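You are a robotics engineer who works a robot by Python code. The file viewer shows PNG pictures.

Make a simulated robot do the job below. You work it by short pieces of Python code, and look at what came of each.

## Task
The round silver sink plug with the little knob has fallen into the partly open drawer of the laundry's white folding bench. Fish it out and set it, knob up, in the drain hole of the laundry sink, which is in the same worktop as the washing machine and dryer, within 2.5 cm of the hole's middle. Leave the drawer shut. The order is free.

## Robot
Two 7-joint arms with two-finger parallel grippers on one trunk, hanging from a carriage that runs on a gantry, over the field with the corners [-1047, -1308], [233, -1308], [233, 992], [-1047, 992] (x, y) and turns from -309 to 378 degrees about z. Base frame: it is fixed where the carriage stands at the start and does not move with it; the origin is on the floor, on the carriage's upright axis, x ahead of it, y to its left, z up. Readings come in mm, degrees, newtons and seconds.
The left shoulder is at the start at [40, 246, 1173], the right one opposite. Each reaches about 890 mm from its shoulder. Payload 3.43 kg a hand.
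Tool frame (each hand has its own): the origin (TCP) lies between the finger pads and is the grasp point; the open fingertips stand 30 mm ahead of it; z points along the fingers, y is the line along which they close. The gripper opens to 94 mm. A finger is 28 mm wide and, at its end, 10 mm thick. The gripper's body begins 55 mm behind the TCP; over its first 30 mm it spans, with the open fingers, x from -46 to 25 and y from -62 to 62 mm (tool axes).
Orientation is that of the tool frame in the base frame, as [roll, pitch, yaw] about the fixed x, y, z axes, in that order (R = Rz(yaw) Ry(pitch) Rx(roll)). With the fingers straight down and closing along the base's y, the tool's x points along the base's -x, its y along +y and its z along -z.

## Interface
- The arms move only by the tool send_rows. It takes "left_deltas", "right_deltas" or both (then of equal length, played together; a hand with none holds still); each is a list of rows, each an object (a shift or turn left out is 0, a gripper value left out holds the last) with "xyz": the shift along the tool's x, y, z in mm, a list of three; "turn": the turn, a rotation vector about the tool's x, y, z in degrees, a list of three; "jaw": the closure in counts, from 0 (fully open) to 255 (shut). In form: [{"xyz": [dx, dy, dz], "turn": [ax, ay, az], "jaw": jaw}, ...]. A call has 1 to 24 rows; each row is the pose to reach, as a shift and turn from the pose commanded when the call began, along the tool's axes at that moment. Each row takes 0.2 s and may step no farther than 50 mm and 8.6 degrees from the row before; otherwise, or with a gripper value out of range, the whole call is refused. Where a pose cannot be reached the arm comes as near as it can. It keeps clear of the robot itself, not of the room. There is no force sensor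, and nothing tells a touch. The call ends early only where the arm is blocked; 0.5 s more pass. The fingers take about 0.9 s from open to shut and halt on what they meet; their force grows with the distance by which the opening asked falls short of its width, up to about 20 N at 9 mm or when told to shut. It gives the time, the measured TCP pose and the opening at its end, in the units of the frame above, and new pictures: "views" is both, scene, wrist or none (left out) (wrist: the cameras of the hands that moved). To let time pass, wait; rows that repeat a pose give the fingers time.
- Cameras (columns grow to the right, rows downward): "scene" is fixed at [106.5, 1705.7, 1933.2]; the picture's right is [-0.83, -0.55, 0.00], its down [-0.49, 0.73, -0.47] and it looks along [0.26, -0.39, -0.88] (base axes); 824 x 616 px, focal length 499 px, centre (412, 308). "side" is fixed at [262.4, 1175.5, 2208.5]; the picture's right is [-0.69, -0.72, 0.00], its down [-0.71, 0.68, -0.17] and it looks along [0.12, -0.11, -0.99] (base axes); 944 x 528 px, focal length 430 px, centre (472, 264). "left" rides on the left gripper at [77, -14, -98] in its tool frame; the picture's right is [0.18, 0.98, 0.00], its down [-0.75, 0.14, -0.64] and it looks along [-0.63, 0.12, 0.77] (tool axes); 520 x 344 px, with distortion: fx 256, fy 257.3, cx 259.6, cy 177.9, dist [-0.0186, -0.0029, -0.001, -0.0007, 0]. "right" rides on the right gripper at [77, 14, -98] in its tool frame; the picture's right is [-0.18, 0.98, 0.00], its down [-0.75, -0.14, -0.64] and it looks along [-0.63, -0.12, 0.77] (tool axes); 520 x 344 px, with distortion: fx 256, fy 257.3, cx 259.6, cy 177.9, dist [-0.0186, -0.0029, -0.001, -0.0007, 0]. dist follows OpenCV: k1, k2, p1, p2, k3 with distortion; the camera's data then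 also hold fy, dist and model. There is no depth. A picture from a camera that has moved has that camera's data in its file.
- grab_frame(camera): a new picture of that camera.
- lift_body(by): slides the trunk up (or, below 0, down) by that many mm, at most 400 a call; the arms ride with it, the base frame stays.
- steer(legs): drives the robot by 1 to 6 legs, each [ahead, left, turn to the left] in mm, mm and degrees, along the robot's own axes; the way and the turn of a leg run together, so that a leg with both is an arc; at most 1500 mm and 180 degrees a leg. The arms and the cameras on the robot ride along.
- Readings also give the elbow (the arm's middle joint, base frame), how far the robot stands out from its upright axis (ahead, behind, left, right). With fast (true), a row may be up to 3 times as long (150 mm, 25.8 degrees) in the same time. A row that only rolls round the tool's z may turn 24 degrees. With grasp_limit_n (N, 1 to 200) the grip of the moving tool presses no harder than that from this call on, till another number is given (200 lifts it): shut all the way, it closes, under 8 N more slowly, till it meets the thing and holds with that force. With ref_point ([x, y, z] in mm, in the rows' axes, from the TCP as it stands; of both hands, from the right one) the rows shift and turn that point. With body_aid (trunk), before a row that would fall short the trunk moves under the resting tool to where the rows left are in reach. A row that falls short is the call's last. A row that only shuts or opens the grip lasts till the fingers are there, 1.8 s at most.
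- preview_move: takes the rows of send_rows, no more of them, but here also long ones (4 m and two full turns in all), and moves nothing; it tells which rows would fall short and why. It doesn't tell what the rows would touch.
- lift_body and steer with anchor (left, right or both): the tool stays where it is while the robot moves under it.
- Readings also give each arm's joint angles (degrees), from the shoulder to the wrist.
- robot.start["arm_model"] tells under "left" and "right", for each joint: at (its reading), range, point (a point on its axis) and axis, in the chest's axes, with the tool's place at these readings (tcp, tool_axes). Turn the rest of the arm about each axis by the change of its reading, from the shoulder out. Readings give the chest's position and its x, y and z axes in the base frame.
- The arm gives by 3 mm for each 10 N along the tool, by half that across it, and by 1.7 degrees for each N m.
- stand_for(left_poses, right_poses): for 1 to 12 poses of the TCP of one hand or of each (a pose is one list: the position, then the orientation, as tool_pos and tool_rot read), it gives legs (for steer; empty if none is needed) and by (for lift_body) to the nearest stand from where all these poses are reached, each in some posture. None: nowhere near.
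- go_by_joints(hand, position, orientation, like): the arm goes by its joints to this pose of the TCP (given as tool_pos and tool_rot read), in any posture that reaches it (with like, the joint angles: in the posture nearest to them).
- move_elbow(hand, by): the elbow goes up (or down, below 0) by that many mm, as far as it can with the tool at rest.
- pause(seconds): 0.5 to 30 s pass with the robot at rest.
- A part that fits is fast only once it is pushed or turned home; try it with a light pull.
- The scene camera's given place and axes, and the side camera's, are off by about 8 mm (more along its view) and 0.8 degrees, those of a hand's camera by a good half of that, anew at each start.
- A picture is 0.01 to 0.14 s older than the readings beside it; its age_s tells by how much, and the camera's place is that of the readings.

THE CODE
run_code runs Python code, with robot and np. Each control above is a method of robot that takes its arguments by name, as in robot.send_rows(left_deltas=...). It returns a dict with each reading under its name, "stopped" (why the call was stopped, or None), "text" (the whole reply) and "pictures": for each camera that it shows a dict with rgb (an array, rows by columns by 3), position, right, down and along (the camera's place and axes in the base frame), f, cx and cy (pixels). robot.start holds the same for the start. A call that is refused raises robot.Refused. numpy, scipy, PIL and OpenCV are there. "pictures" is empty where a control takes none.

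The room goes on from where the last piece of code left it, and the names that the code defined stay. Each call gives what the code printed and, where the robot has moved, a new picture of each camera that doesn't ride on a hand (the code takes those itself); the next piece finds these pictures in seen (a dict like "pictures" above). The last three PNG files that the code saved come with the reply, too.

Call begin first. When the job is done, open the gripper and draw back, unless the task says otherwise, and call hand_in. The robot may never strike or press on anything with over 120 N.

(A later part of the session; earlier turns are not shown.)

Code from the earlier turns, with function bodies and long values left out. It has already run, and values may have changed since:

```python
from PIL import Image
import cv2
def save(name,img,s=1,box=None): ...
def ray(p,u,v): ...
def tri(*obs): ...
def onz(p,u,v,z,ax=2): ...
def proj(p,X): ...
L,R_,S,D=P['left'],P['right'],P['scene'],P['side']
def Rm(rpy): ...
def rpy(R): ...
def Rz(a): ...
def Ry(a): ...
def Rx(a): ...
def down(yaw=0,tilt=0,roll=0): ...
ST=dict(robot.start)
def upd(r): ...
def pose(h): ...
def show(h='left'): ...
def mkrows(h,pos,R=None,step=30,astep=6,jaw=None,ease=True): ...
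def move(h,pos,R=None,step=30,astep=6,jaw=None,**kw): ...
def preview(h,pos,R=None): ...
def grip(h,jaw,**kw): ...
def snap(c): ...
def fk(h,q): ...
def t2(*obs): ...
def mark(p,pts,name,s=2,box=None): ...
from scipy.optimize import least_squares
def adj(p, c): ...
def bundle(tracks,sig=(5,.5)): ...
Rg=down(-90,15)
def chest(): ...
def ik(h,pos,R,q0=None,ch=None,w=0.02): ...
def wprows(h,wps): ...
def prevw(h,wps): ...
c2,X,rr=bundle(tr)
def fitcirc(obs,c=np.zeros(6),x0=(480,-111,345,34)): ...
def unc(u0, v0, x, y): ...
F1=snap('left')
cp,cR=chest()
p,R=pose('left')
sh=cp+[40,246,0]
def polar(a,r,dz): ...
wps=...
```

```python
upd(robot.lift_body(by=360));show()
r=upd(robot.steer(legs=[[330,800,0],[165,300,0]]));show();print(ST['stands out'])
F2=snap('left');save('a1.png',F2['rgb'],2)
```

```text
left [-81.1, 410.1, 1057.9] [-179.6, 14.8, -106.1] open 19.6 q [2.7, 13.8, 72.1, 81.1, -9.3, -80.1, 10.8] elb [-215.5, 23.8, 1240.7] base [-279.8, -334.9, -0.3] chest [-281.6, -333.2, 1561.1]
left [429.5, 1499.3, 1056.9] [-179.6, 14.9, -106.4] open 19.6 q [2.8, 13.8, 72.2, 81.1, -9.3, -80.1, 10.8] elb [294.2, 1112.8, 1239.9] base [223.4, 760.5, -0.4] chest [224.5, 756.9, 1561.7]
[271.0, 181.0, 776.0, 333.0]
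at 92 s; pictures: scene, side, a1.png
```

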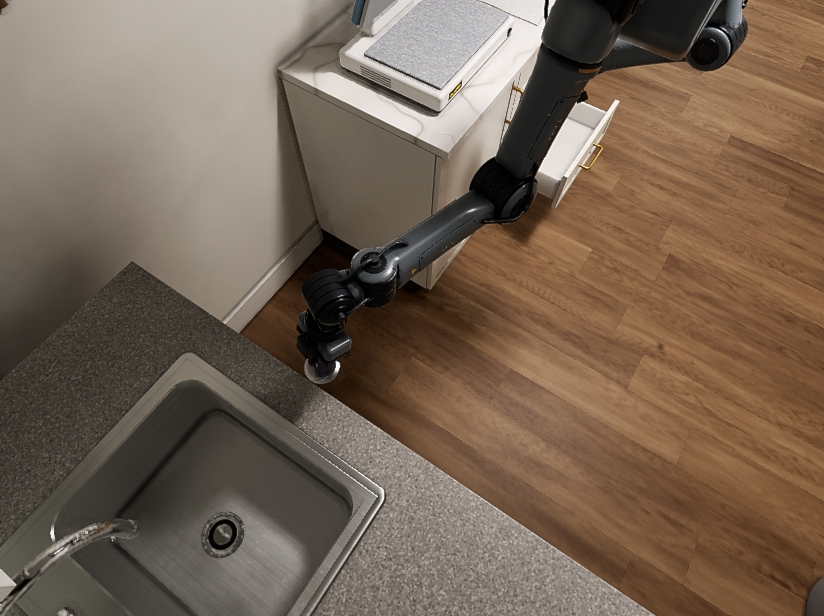

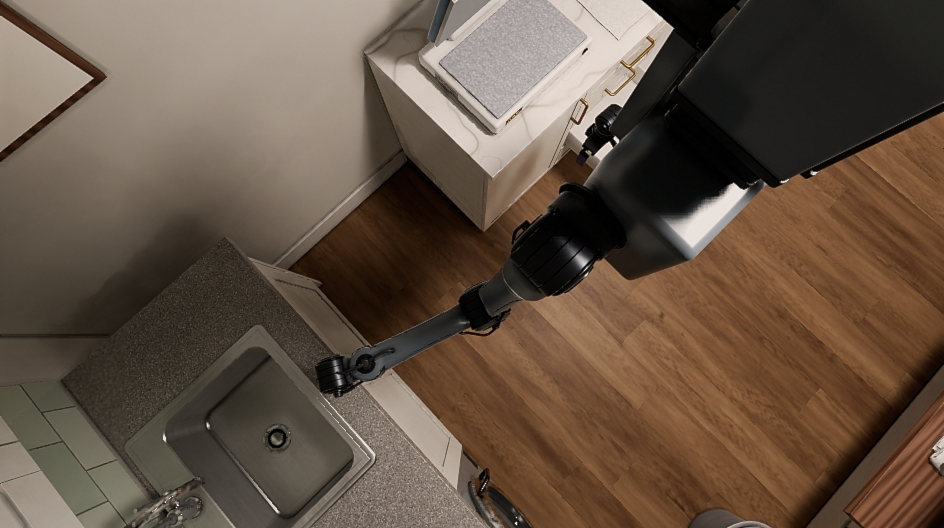

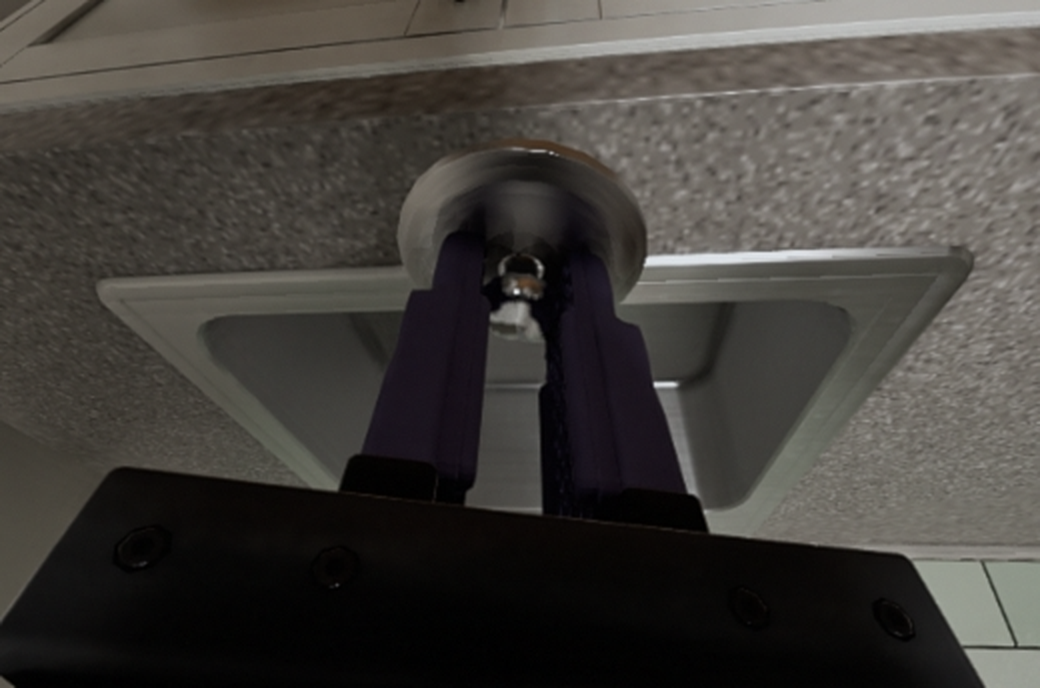

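```python
S2=seen['scene'];p,R=pose('left')
kt=np.array([1.5,0,22.]) # knob in tool
plugc=lambda p,R: p+R@kt+[0,0,-18]
print(proj(S2,plugc(p,R)))
save('s.png',S2['rgb'],5,(270,290,390,410))
upd(robot.steer(legs=[[6,130,0]]));show()
F3=snap('left')
upd(robot.steer(legs=[[0,100,0]]));show()
F4=snap('left');S3=snap('scene');D3=snap('side');pF4=pose('left')
save('a1.png',F3['rgb'],2);save('a2.png',F4['rgb'],2)
```

```text
[331.06992477 370.91810178]
left [435.8, 1625.0, 1057.6] [-179.6, 14.9, -106.4] open 19.6 q [2.8, 13.8, 72.2, 81.1, -9.3, -80.1, 10.8] elb [301.1, 1239.3, 1237.9] base [229.4, 881.2, -0.4] chest [230.9, 883.0, 1561.5]
left [435.3, 1724.8, 1057.4] [-179.6, 14.9, -106.4] open 19.6 q [2.8, 13.8, 72.2, 81.1, -9.3, -80.1, 10.8] elb [298.8, 1340.3, 1238.3] base [229.0, 982.5, -0.7] chest [229.6, 982.5, 1561.5]
at 95 s; pictures: scene, side, s.png, a1.png, a2.png
```

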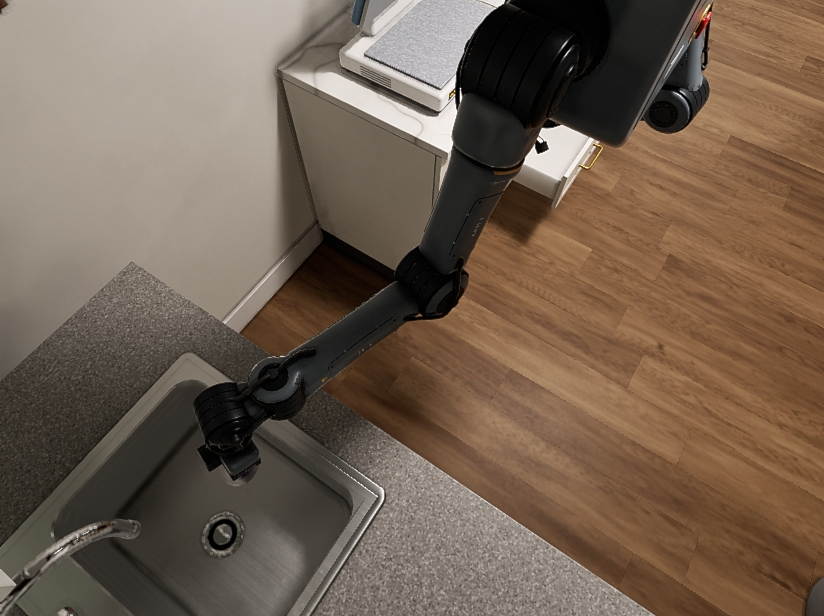

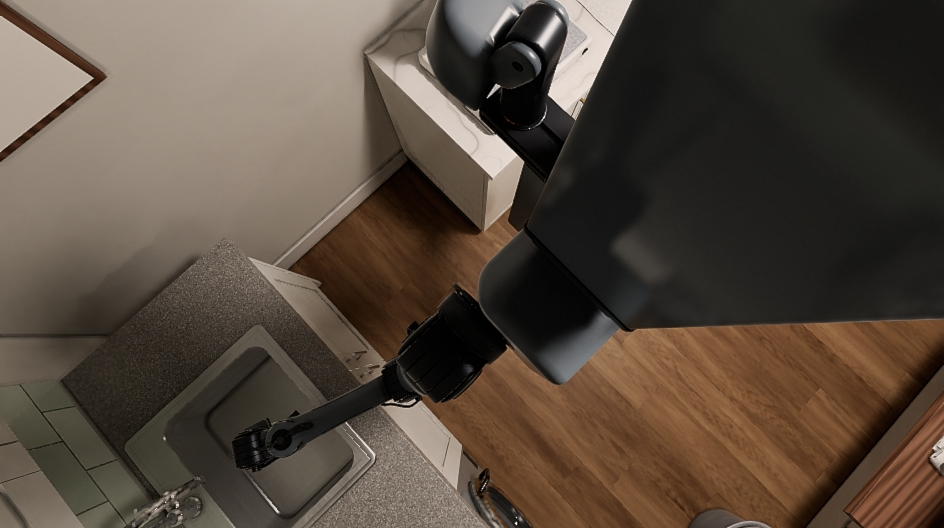

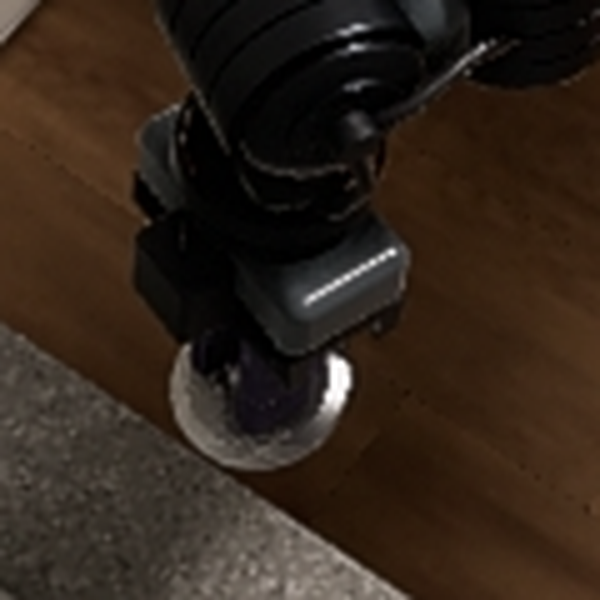

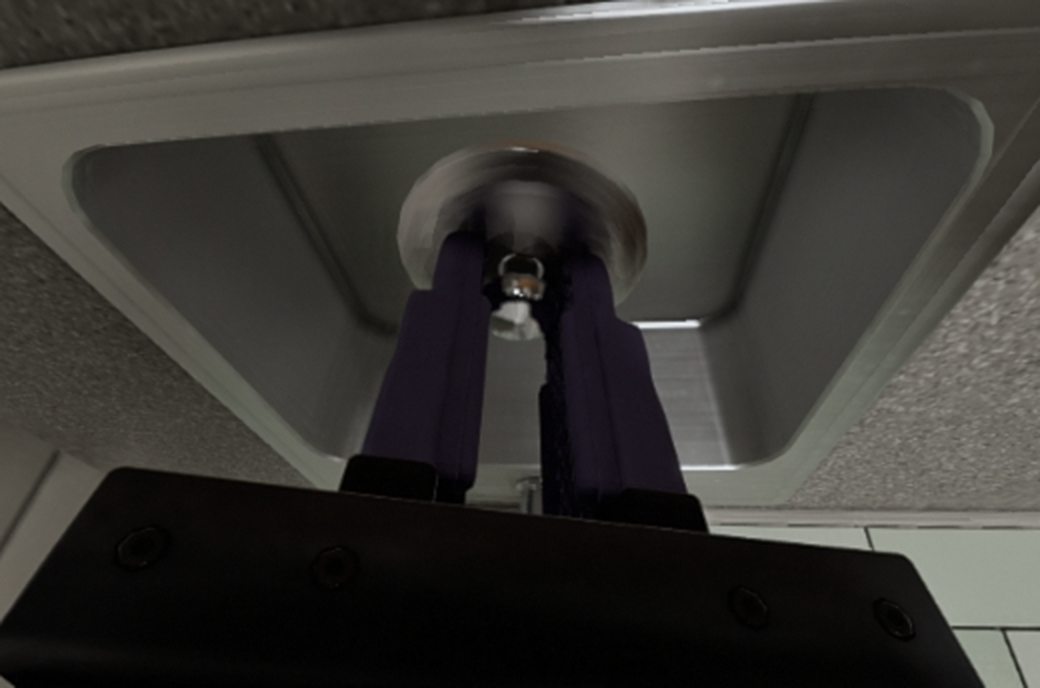

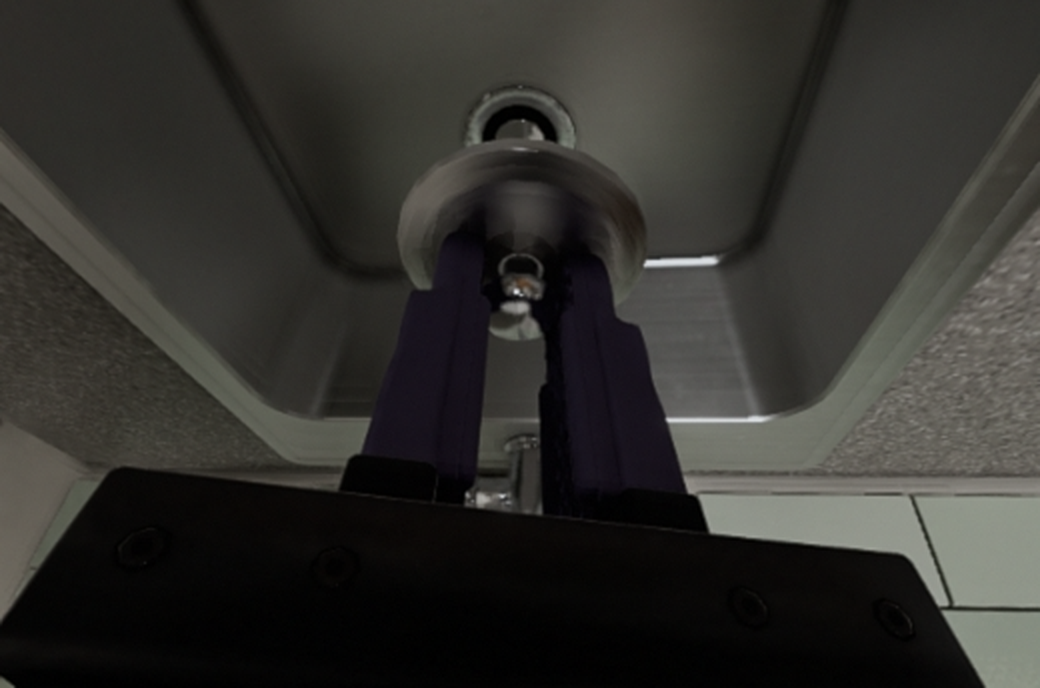

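```python
Rs=down(74,15)
move('left',[545,1700,1040],Rs);G1=snap('left');G1s=snap('scene');pG1=pose('left')
move('left',[325,1730,1040],Rs);G2=snap('left');G2s=snap('scene');pG2=pose('left');show()
def bright(p,g=0.65): 
    q=dict(p);q['rgb']=(255*(p['rgb']/255.)**g).astype(np.uint8);return q
mark(bright(G1),[],'a1.png');mark(bright(G2),[],'a2.png')
```

```text
left at [ 542.9 1701.1 1037.4] err [-2.1  1.1 -2.6] ang 0.4 open 19.6
left at [ 328.4 1731.6 1045. ] err [3.4 1.6 5. ] ang 0.2 open 19.6
left [328.4, 1731.6, 1045.0] [179.8, 15.1, -106.0] open 19.6 q [0.8, 11.2, 88.2, 82.8, -16.0, -78.9, 2.3] elb [279.3, 1324.2, 1235.4] base [229.0, 982.9, -0.7] chest [229.8, 982.9, 1561.5]
at 99 s; pictures: scene, side, a1.png, a2.png
```

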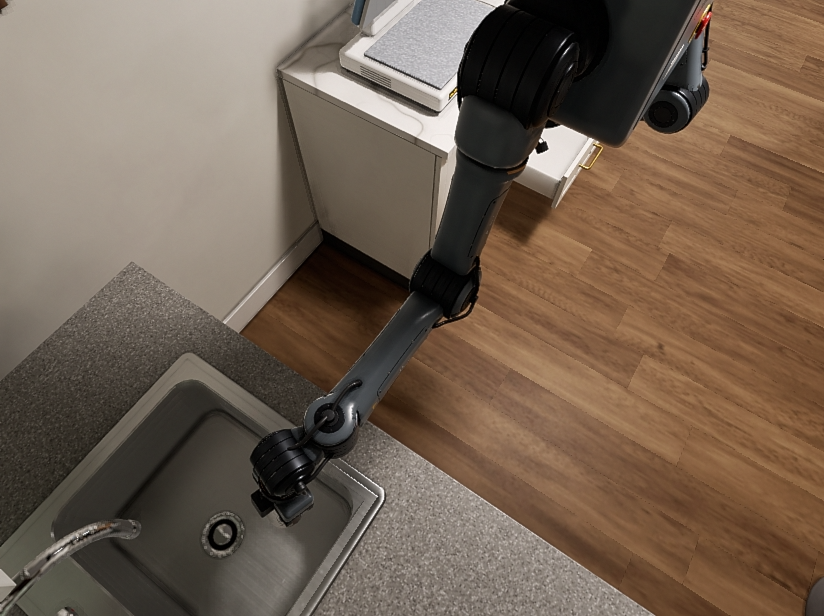

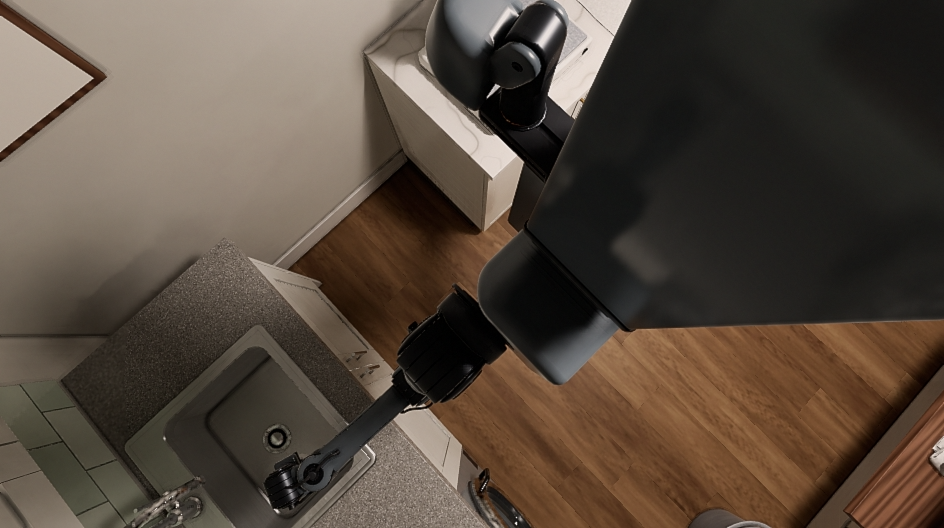

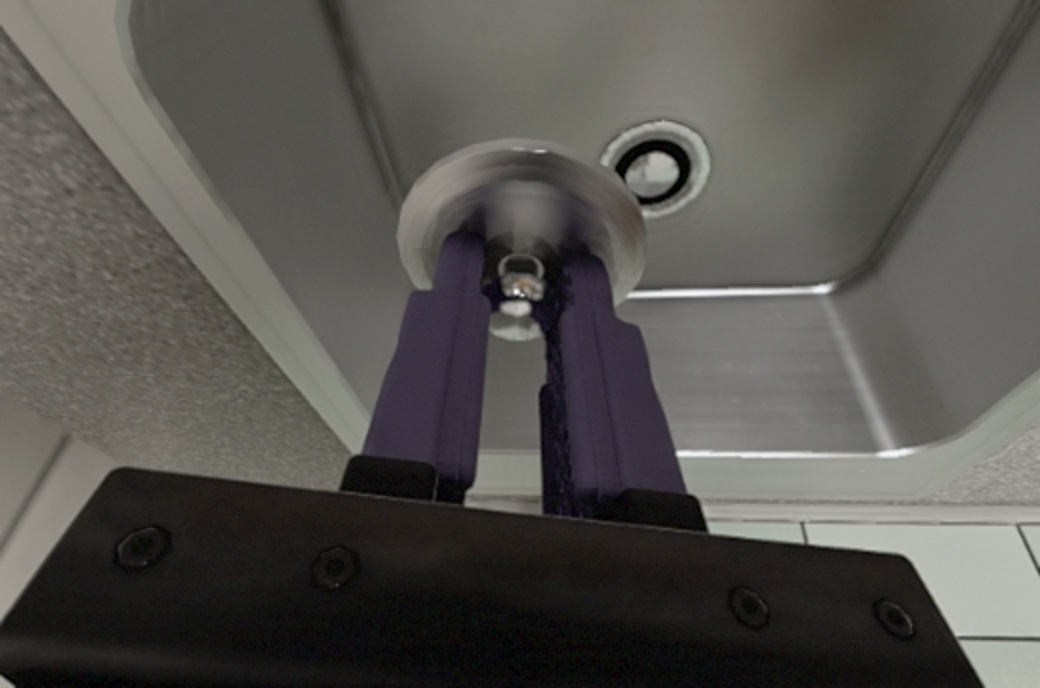

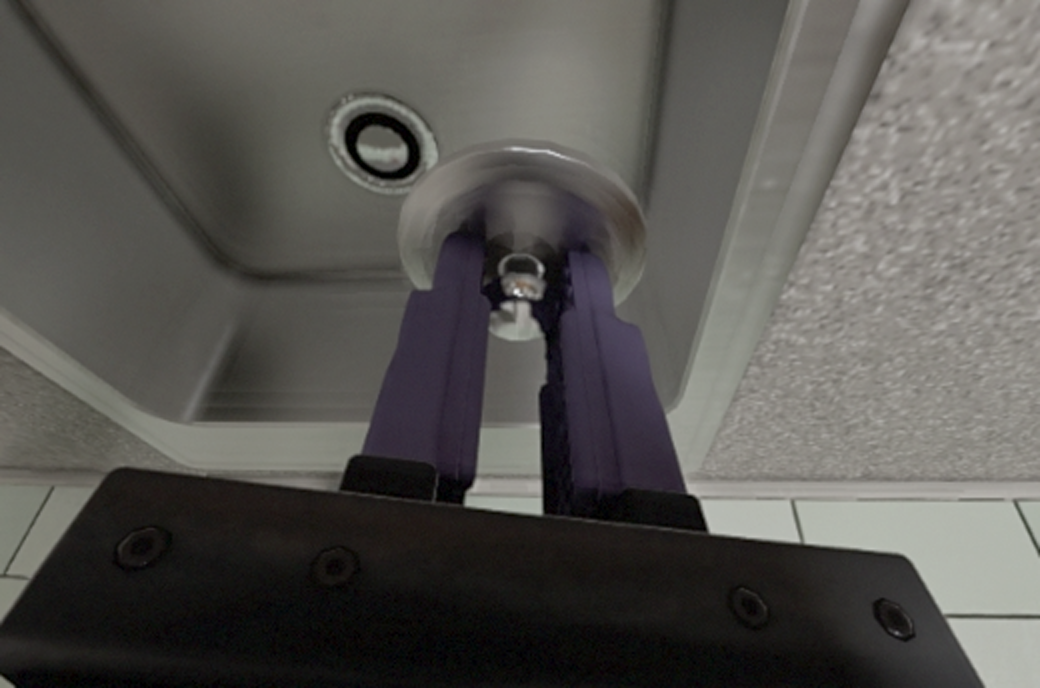

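```python
A=lambda p:adj(p,c2)
print('centre cap',t2((A(G1),652,174),(A(G2),381,150),(A(F4),519,137)))
ring=[(G1,711,166),(G1,660,120),(G1,600,160),(G1,655,218),(G1,696,134),(G1,693,200),(G2,325,125),(G2,366,93),(G2,439,153),(G2,392,194),(G2,345,172),(G2,415,110),(F4,520,85),(F4,463,134),(F4,577,136)]
print('flange',fitcirc(ring,c2,(470,1860,750,55)))
blk=[(G1,691,169),(G1,657,138),(G1,615,170),(G1,650,204),(G2,344,136),(G2,373,112),(G2,421,155),(G2,390,180),(F4,520,104),(F4,482,138),(F4,558,139)]
print('black',fitcirc(blk,c2,(470,1860,750,35)))
print('sink corner front -x',t2((A(F2),968,252),(S,2*385,2*492)),t2((A(F2),968,252),(D,2*375.5,2*457.5)))
print('sink corner front +x',t2((A(F2),99,284),(S,2*188,2*352)),t2((A(F2),99,284),(D,2*258,2*325)))
print('inner corner -x',t2((A(F2),845,311),(A(F3),975,100)),' +x',t2((A(F2),203,324),(A(F3),72,158)))
for z in (915,925): print(z,'front inner edge',onz(A(F2),700/2,302/2,z),onz(A(F3),520/2,112/2,z),'worktop edge',onz(A(F2),350,48,z))
ims=[]
for p,u,v in [(G1,655,168),(G2,382,143)]:
    a=bright(p)['rgb'][int(v/2)-36:int(v/2)+36,int(u/2)-36:int(u/2)+36][::-1,::-1]
    ims.append(cv2.resize(a,None,fx=7,fy=7,interpolation=cv2.INTER_CUBIC))
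Image.fromarray(np.hstack(ims)).save('b1.png')
```

```text
centre cap (array([ 468.9, 1858.9,  746.4]), [1.5, 1.1, 2.5])
flange (array([ 468.2, 1861.8,  743. ,   45.2]), np.float64(2.7))
black (array([ 468.4, 1861. ,  743.5,   30.4]), np.float64(0.9))
sink corner front -x (array([ 220.7, 1612.9,  917. ]), [9.1, 9.1]) (array([ 207.6, 1610.5,  910.6]), [2.1, 2.1])
sink corner front +x (array([ 761.9, 1624.3,  895.4]), [9.0, 9.0]) (array([ 730.4, 1614.9,  907.7]), [2.0, 2.0])
inner corner -x (array([ 259.7, 1651.3,  915.4]), [2.1, 2.1])  +x (array([ 672.9, 1648.5,  913.2]), [2.3, 2.3])
915 front inner edge [ 342.9 1641.8  915. ] [ 444.3 1643.2  915. ] worktop edge [ 363.4 1515.5  915. ]
925 front inner edge [ 346.2 1630.3  925. ] [ 443.1 1637.7  925. ] worktop edge [ 365.8 1510.1  925. ]
at 99 s; pictures: b1.png
```

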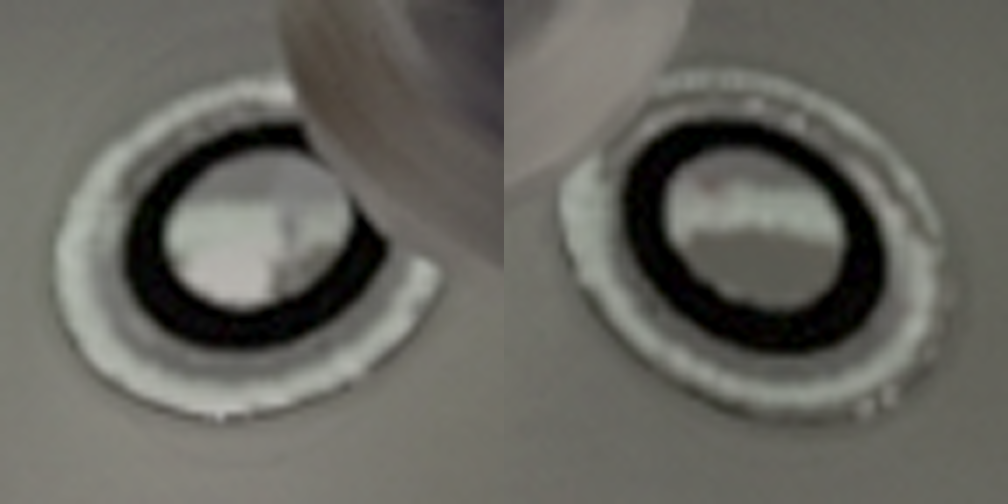

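```python
DR=np.array([468.4,1861,744.])
off=Rs@kt;print(off)
Tf=np.array([DR[0]-off[0],DR[1]-off[1],792])
cp,cR=chest()
q=ST['left_joint angles']
for T_,zc in [([455,1770,1040],1561),([455,1770,920],1441),([462,1815,900],1441),([462,1815,850],1391),(Tf+[0,0,55],1391),(Tf+[0,0,55],1340),(Tf,1340),(Tf,1310),(Tf,1285)]:
    q,e,pts=ik('left',T_,Rs,q,(np.array([cp[0],cp[1],zc]),cR))
    el,w5=pts[3],pts[4]
    zz=[round(el[2]+(w5[2]-el[2])*(y-el[1])/(w5[1]-el[1])) for y in (1515,1645)]
    print(np.round(T_),zc,q,e,pts[[3,4,5]].tolist(),zz,'cam',(np.array(T_)+Rs@[77,-14,-98]).round())
```

```text
[  1.17011648   4.08068111 -21.63859675]
[ 455 1770 1040] 1561 [  5.6  22.7  69.   65.7  -5.7 -73.8   9.8] 0.0 [[314.0, 1386.0, 1262.0], [408.0, 1652.0, 1225.0], [441.0, 1723.0, 1224.0]] [1244, 1226] cam [ 441. 1670. 1115.]
[ 455 1770  920] 1441 [  5.6  22.7  69.   65.7  -5.7 -73.8   9.8] 0.0 [[314.0, 1386.0, 1142.0], [408.0, 1652.0, 1105.0], [441.0, 1723.0, 1104.0]] [1124, 1106] cam [ 441. 1670.  995.]
[ 462 1815  900] 1441 [  9.8  33.4  67.1  45.   -4.9 -64.5   8.5] 0.0 [[331.0, 1439.0, 1180.0], [417.0, 1698.0, 1098.0], [448.0, 1768.0, 1084.0]] [1156, 1115] cam [ 448. 1715.  975.]
[ 462 1815  850] 1391 [  9.8  33.4  67.1  45.   -4.9 -64.5   8.5] 0.0 [[331.0, 1439.0, 1130.0], [417.0, 1698.0, 1048.0], [448.0, 1768.0, 1034.0]] [1106, 1065] cam [ 448. 1715.  925.]
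[ 467. 1857.  847.] 1391 [ 21.7  50.7  62.2  10.3   0.  -49.    1.7] 4.2 [[359.0, 1508.0, 1217.0], [431.0, 1738.0, 1066.0], [452.0, 1806.0, 1032.0]] [1212, 1127] cam [ 453. 1757.  922.]
[ 467. 1857.  847.] 1340 [ 15.3  41.4  66.9  37.6   0.1 -66.3   1.5] 0.0 [[348.0, 1474.0, 1116.0], [430.0, 1736.0, 1042.0], [454.0, 1810.0, 1031.0]] [1104, 1068] cam [ 453. 1757.  922.]
[ 467. 1857.  792.] 1340 [ 21.6  50.5  62.4  10.3   0.1 -48.5   1.6] 6.0 [[359.0, 1507.0, 1165.0], [431.0, 1737.0, 1012.0], [452.0, 1804.0, 978.0]] [1160, 1073] cam [ 453. 1757.  867.]
[ 467. 1857.  792.] 1310 [ 17.1  44.3  65.6  27.8  -0.  -59.7   1.7] 0.0 [[352.0, 1485.0, 1101.0], [431.0, 1738.0, 996.0], [454.0, 1810.0, 976.0]] [1089, 1035] cam [ 453. 1757.  867.]
[ 467. 1857.  792.] 1285 [ 15.3  41.4  66.9  37.6   0.  -66.3   1.7] 0.0 [[348.0, 1474.0, 1061.0], [430.0, 1736.0, 987.0], [454.0, 1810.0, 976.0]] [1049, 1013] cam [ 453. 1757.  867.]
at 99 s; pictures: none, as the robot has not moved
```

```python
move('left',[455,1765,1050],Rs)
upd(robot.lift_body(by=-120));show()
move('left',[460,1795,940],Rs,step=15)
upd(robot.lift_body(by=-95));show()
J0=snap('left')
move('left',[Tf[0],Tf[1],850],Rs,step=12);show()
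J1=snap('left');p,R=pose('left')
circ=lambda C,r,n=12:[np.array(C)+[r*np.cos(a),r*np.sin(a),0] for a in np.arange(n)*2*np.pi/n]
mark(bright(A(J0)),circ(DR,45),'a1.png');mark(bright(A(J1)),circ(DR,45),'a2.png')
```

```text
left at [ 454.5 1762.6 1047.3] err [-0.5 -2.4 -2.7] ang 0.2 open 19.6
left [454.4, 1761.6, 929.0] [179.8, 15.1, -106.0] open 19.6 q [4.7, 21.1, 68.9, 69.5, -7.0, -75.7, 11.5] elb [309.2, 1377.9, 1138.7] base [229.0, 982.9, -0.7] chest [230.6, 983.0, 1441.9]
left at [ 459.8 1795.6  940.8] err [-0.2  0.6  0.8] ang 0.2 open 19.6
left [459.7, 1794.7, 845.1] [179.8, 15.1, -106.0] open 19.6 q [7.0, 27.3, 68.7, 61.8, -7.1, -74.5, 10.8] elb [317.6, 1409.0, 1062.4] base [229.0, 982.9, -0.7] chest [230.2, 983.2, 1345.7]
left at [ 466.4 1855.9  849.1] err [-0.8 -1.  -0.9] ang 0.4 open 19.6
left [466.4, 1855.9, 849.1] [-179.7, 14.7, -105.9] open 19.6 q [13.7, 42.6, 66.0, 35.9, -6.4, -65.4, 8.5] elb [343.0, 1478.8, 1124.3] base [228.9, 982.9, -0.7] chest [230.1, 983.0, 1345.6]
at 107 s; pictures: scene, side, a1.png, a2.png
```

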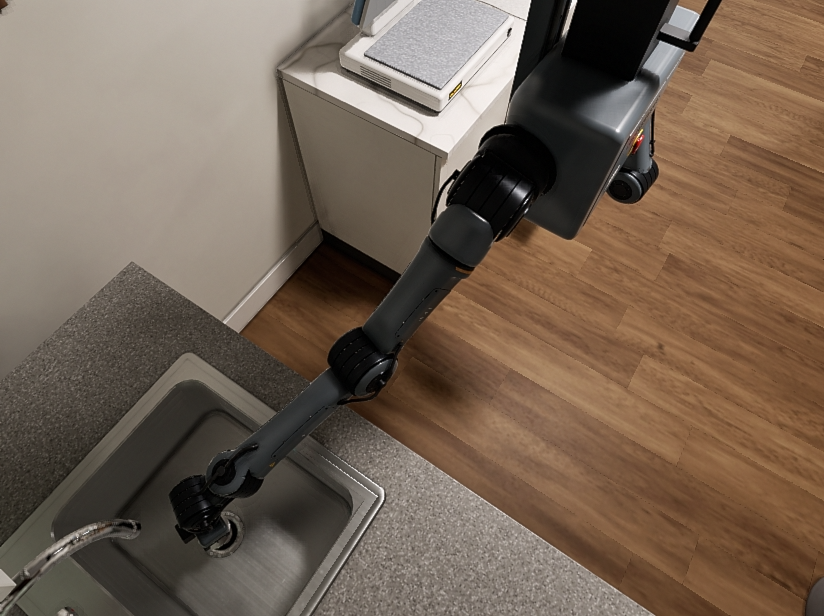

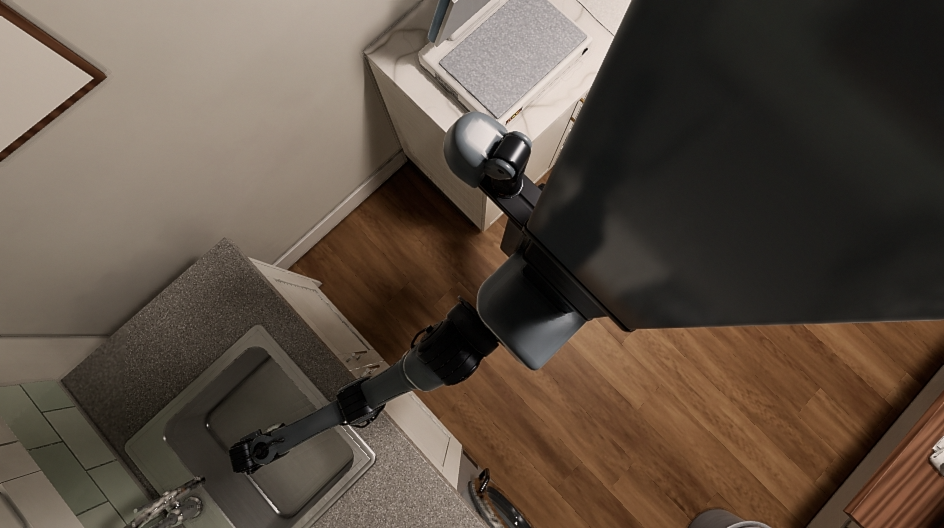

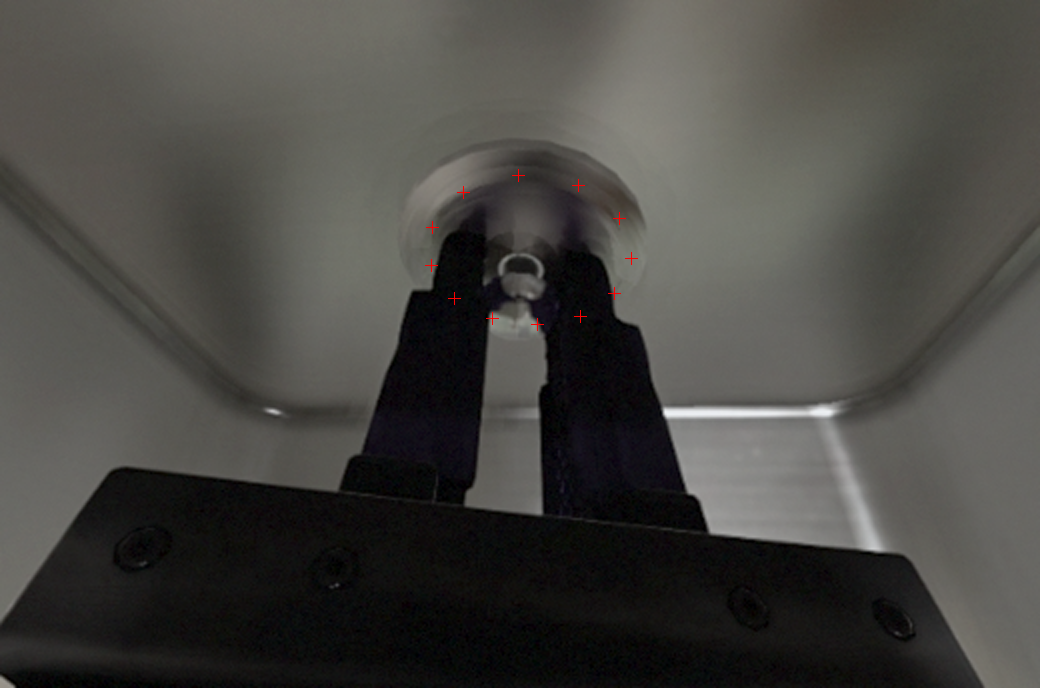

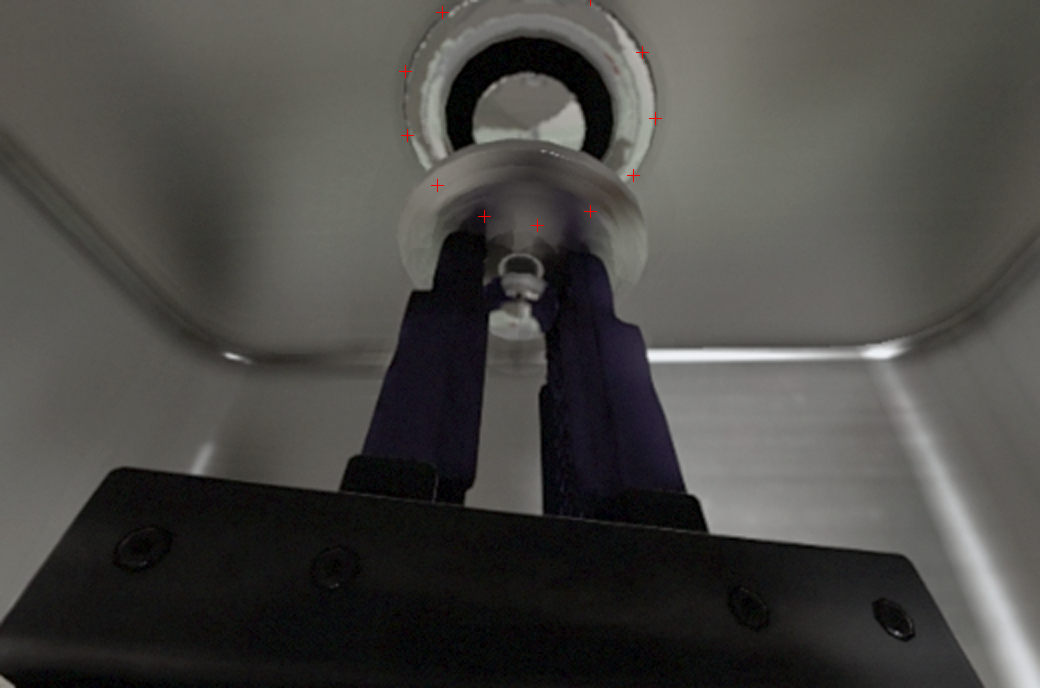

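```python
upd(robot.lift_body(by=-42));show()
J2=snap('left');p,R=pose('left')
mark(bright(A(J2)),circ(DR,45),'a1.png',4,(140,10,400,200))
# plug rim in this picture (fixed in the hand): compare with the drain ring seen by the same camera
pr=[(J2,398,232),(J2,647,240),(J2,525,140),(J2,440,166),(J2,607,170),(J2,412,278),(J2,632,288)]
def fitr(obs,r,z0):
    def res(v):
        out=[]
        for p_,u,w in obs:
            o,d=ray(A(p_),u/2-.25,w/2-.25);X=o+d*(v[2]-o[2])/d[2];out.append(np.hypot(*(X[:2]-v[:2]))-r)
        return out
    s=least_squares(res,[DR[0],DR[1],z0]);return s.x.round(1),np.abs(s.fun).max().round(1)
print('plug rim',fitr(pr,34.7,770),'tcp',p)
print('drain J1',fitr([(J1,445,118),(J1,613,118),(J1,530,36),(J1,470,58),(J1,590,60)],30.4,744))
```

```text
left [467.4, 1855.9, 809.2] [-179.7, 14.8, -105.9] open 19.6 q [13.4, 42.8, 65.6, 35.7, -7.4, -65.1, 9.8] elb [340.0, 1477.5, 1086.2] base [229.0, 982.9, -0.7] chest [229.6, 983.5, 1306.1]
plug rim (array([ 468.6, 1859.5,  769.5]), np.float64(0.6)) tcp [ 467.4 1855.9  809.2]
drain J1 (array([ 468. , 1861.8,  742.5]), np.float64(0.3))
at 108 s; pictures: scene, side, a1.png
```

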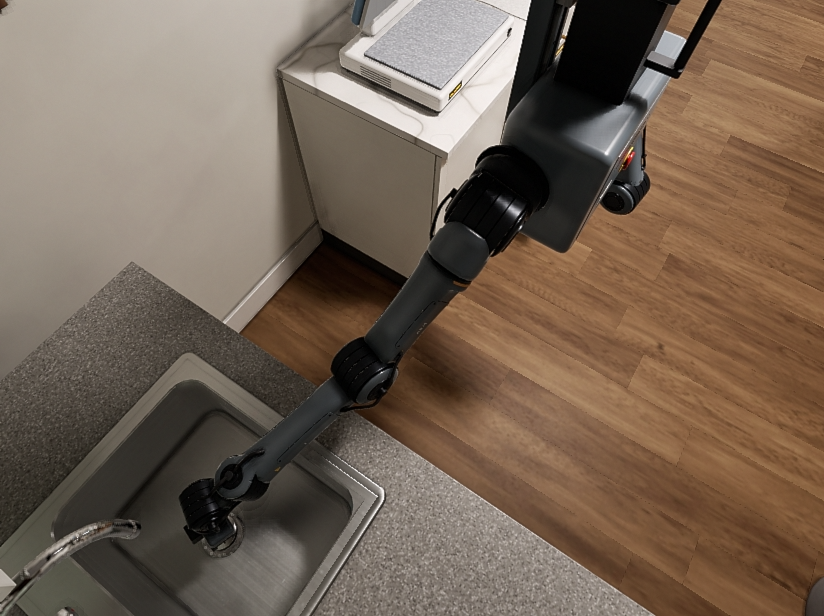

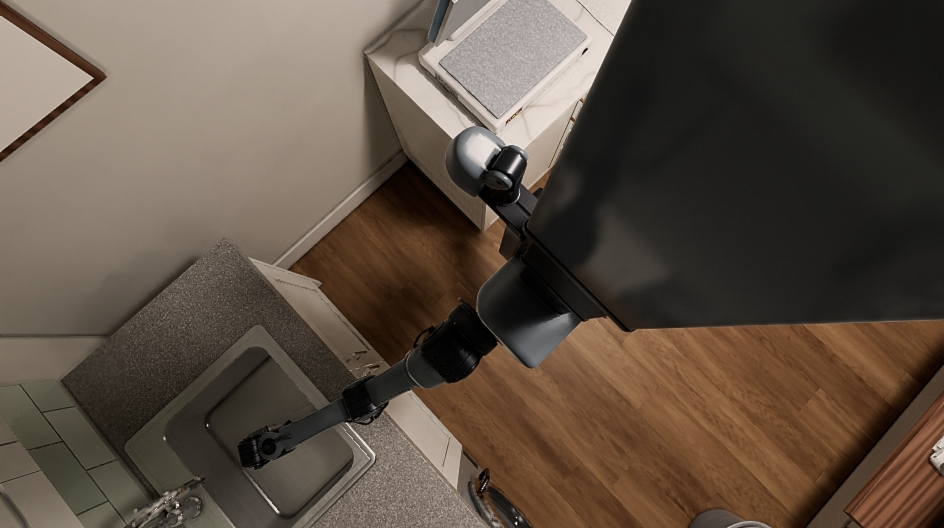

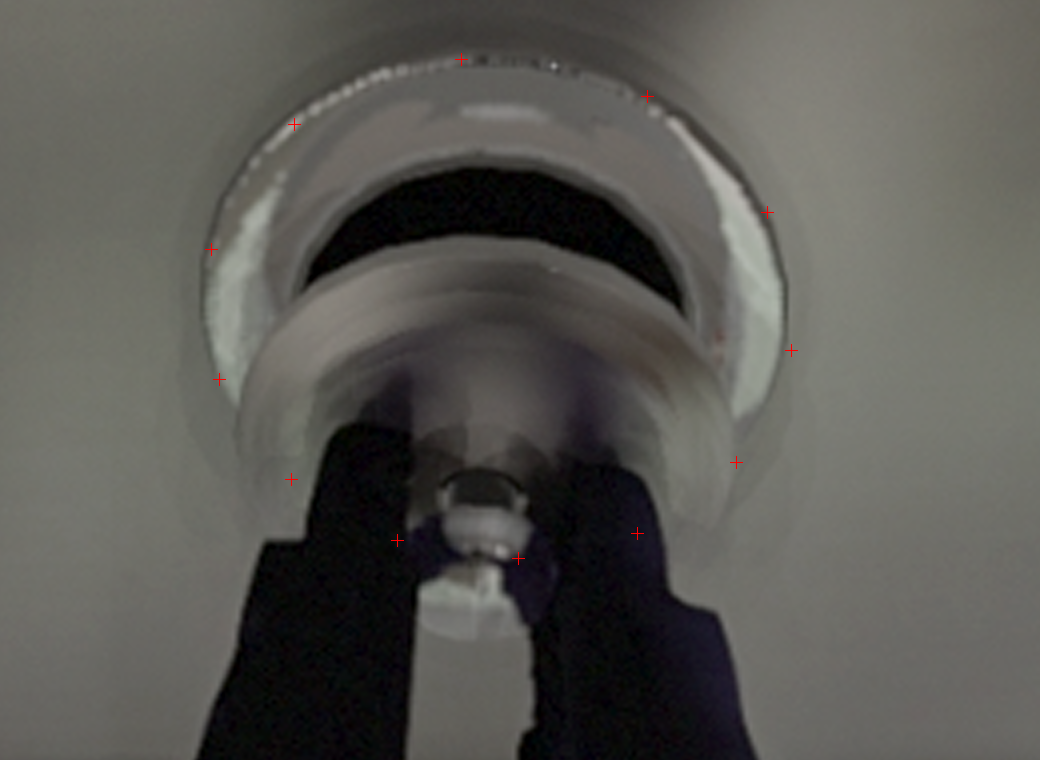

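```python
def nudge(h,d,n=2):
    p,R=pose(h)
    r=upd(robot.send_rows(**{h+'_deltas':[{'xyz':(R.T@np.array(d,float)*k/n).tolist()} for k in range(1,n+1)]}))
    return r
def edge(p):
    g=cv2.cvtColor(p['rgb'],cv2.COLOR_RGB2GRAY).astype(float)
    return g
strips=[]
def strip(p):
    a=bright(p,0.6)['rgb'][15:185,180:345]
    return cv2.resize(a,None,fx=2.4,fy=2.4,interpolation=cv2.INTER_CUBIC)
seq=[J2]
for d in ([0,1.2,-9],[0,0,-3],[0,0,-3]):
    nudge('left',d,3);q=snap('left');seq.append(q);print(ST['left_tool_pos'],ST['left_tool_rot'],ST['left_opening'])
Image.fromarray(np.hstack([strip(q) for q in seq])).save('a1.png')
```

```text
[465.5, 1858.3, 798.7] [-179.7, 14.7, -105.9] 19.6
[465.4, 1857.4, 795.8] [-179.7, 14.7, -105.9] 19.6
[465.4, 1856.9, 791.3] [-179.8, 14.8, -105.9] 19.6
at 110 s; pictures: scene, side, a1.png
```

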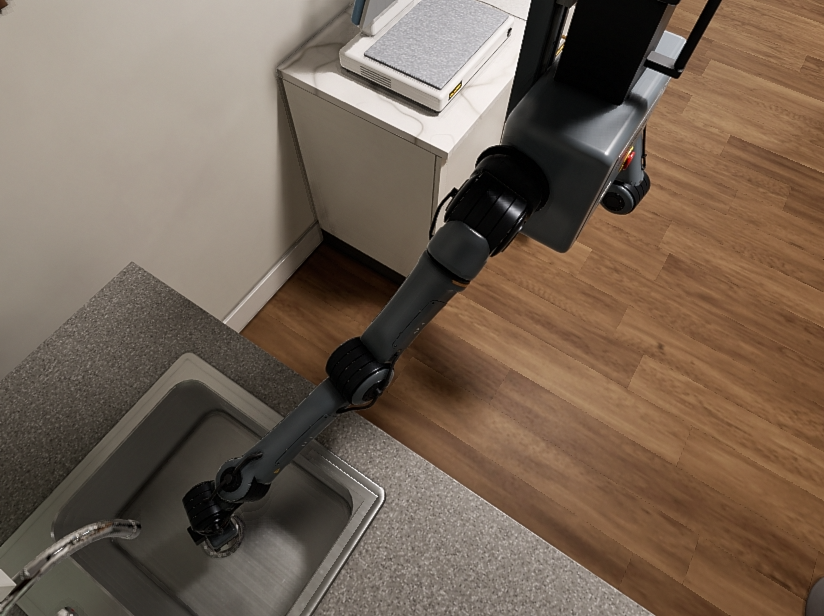

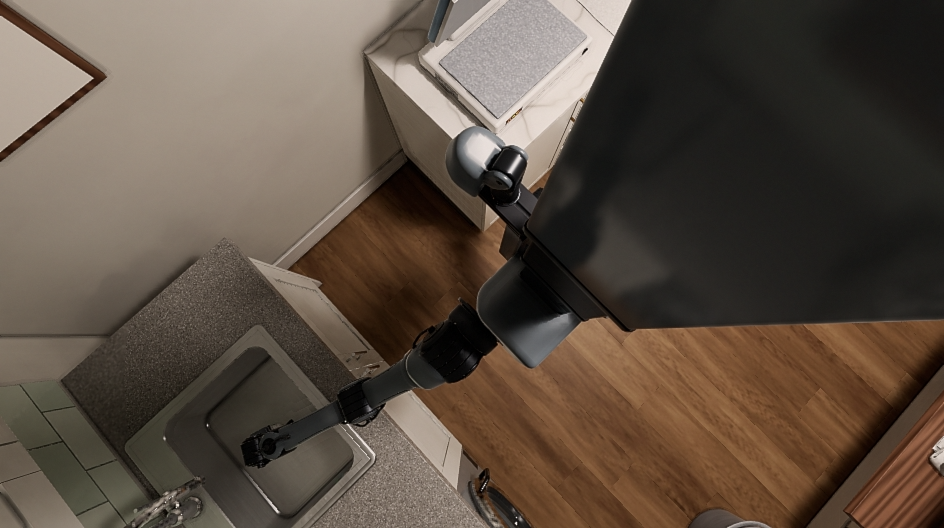

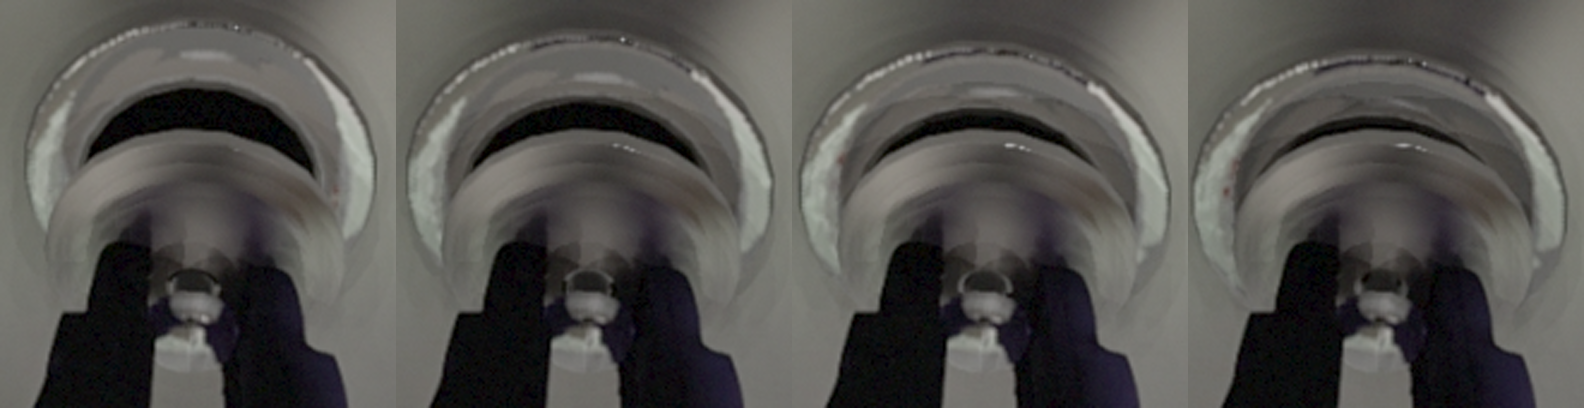

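```python
seq=[seq[-1]]
for d in ([0.7,0,-2.5],[0,0,-2.5]):
    nudge('left',d,2);q=snap('left');seq.append(q);print(ST['left_tool_pos'],ST['left_tool_rot'],ST['left_opening'])
Image.fromarray(np.hstack([strip(q) for q in seq])).save('a1.png')
```

```text
[466.8, 1857.1, 790.3] [-179.8, 14.8, -105.9] 19.6
[468.1, 1857.5, 788.4] [-179.8, 14.8, -105.9] 19.6
at 112 s; pictures: scene, side, a1.png
```

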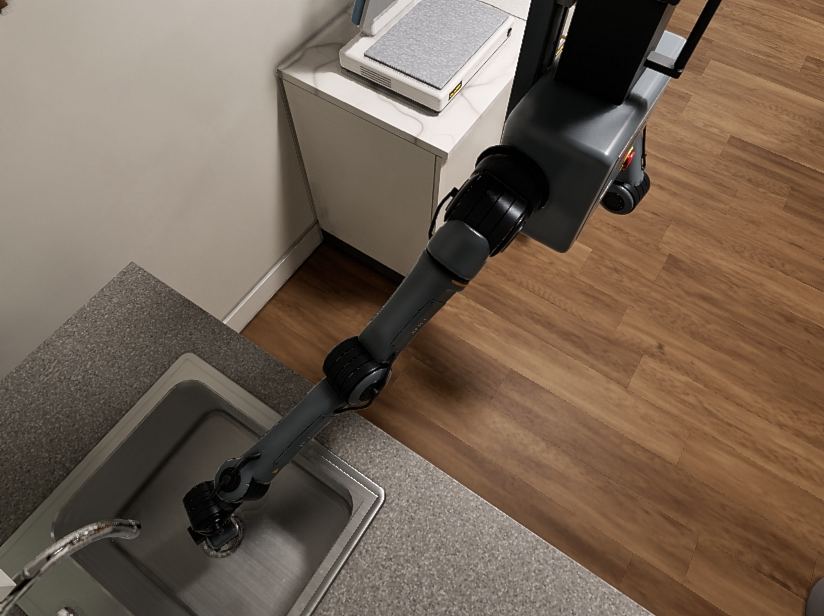

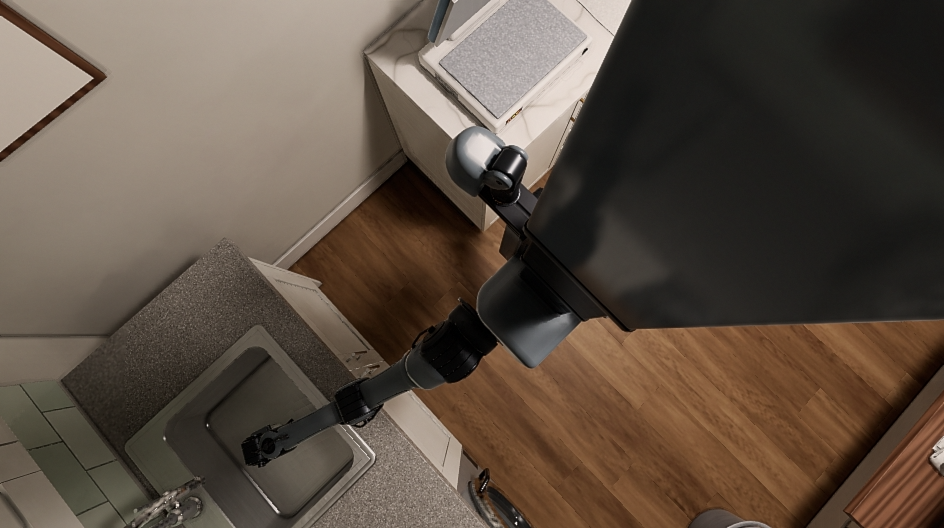

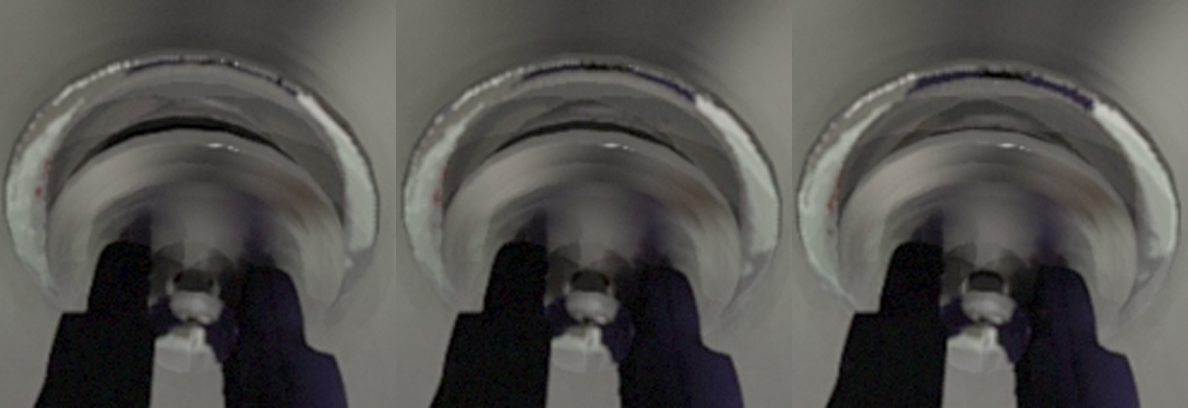

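```python
seq=[seq[-1]]
for d in ([0,0,-2.2],[0,0,-2.2]):
    nudge('left',d,2);q=snap('left');seq.append(q);print(ST['left_tool_pos'],ST['left_tool_rot'],ST['left_opening'])
Image.fromarray(np.hstack([strip(q) for q in seq])).save('a1.png')
```

```text
[467.8, 1858.2, 786.1] [-179.7, 14.7, -105.8] 19.6
[467.9, 1859.8, 784.2] [-179.7, 14.7, -105.8] 19.6
at 114 s; pictures: scene, side, a1.png
```

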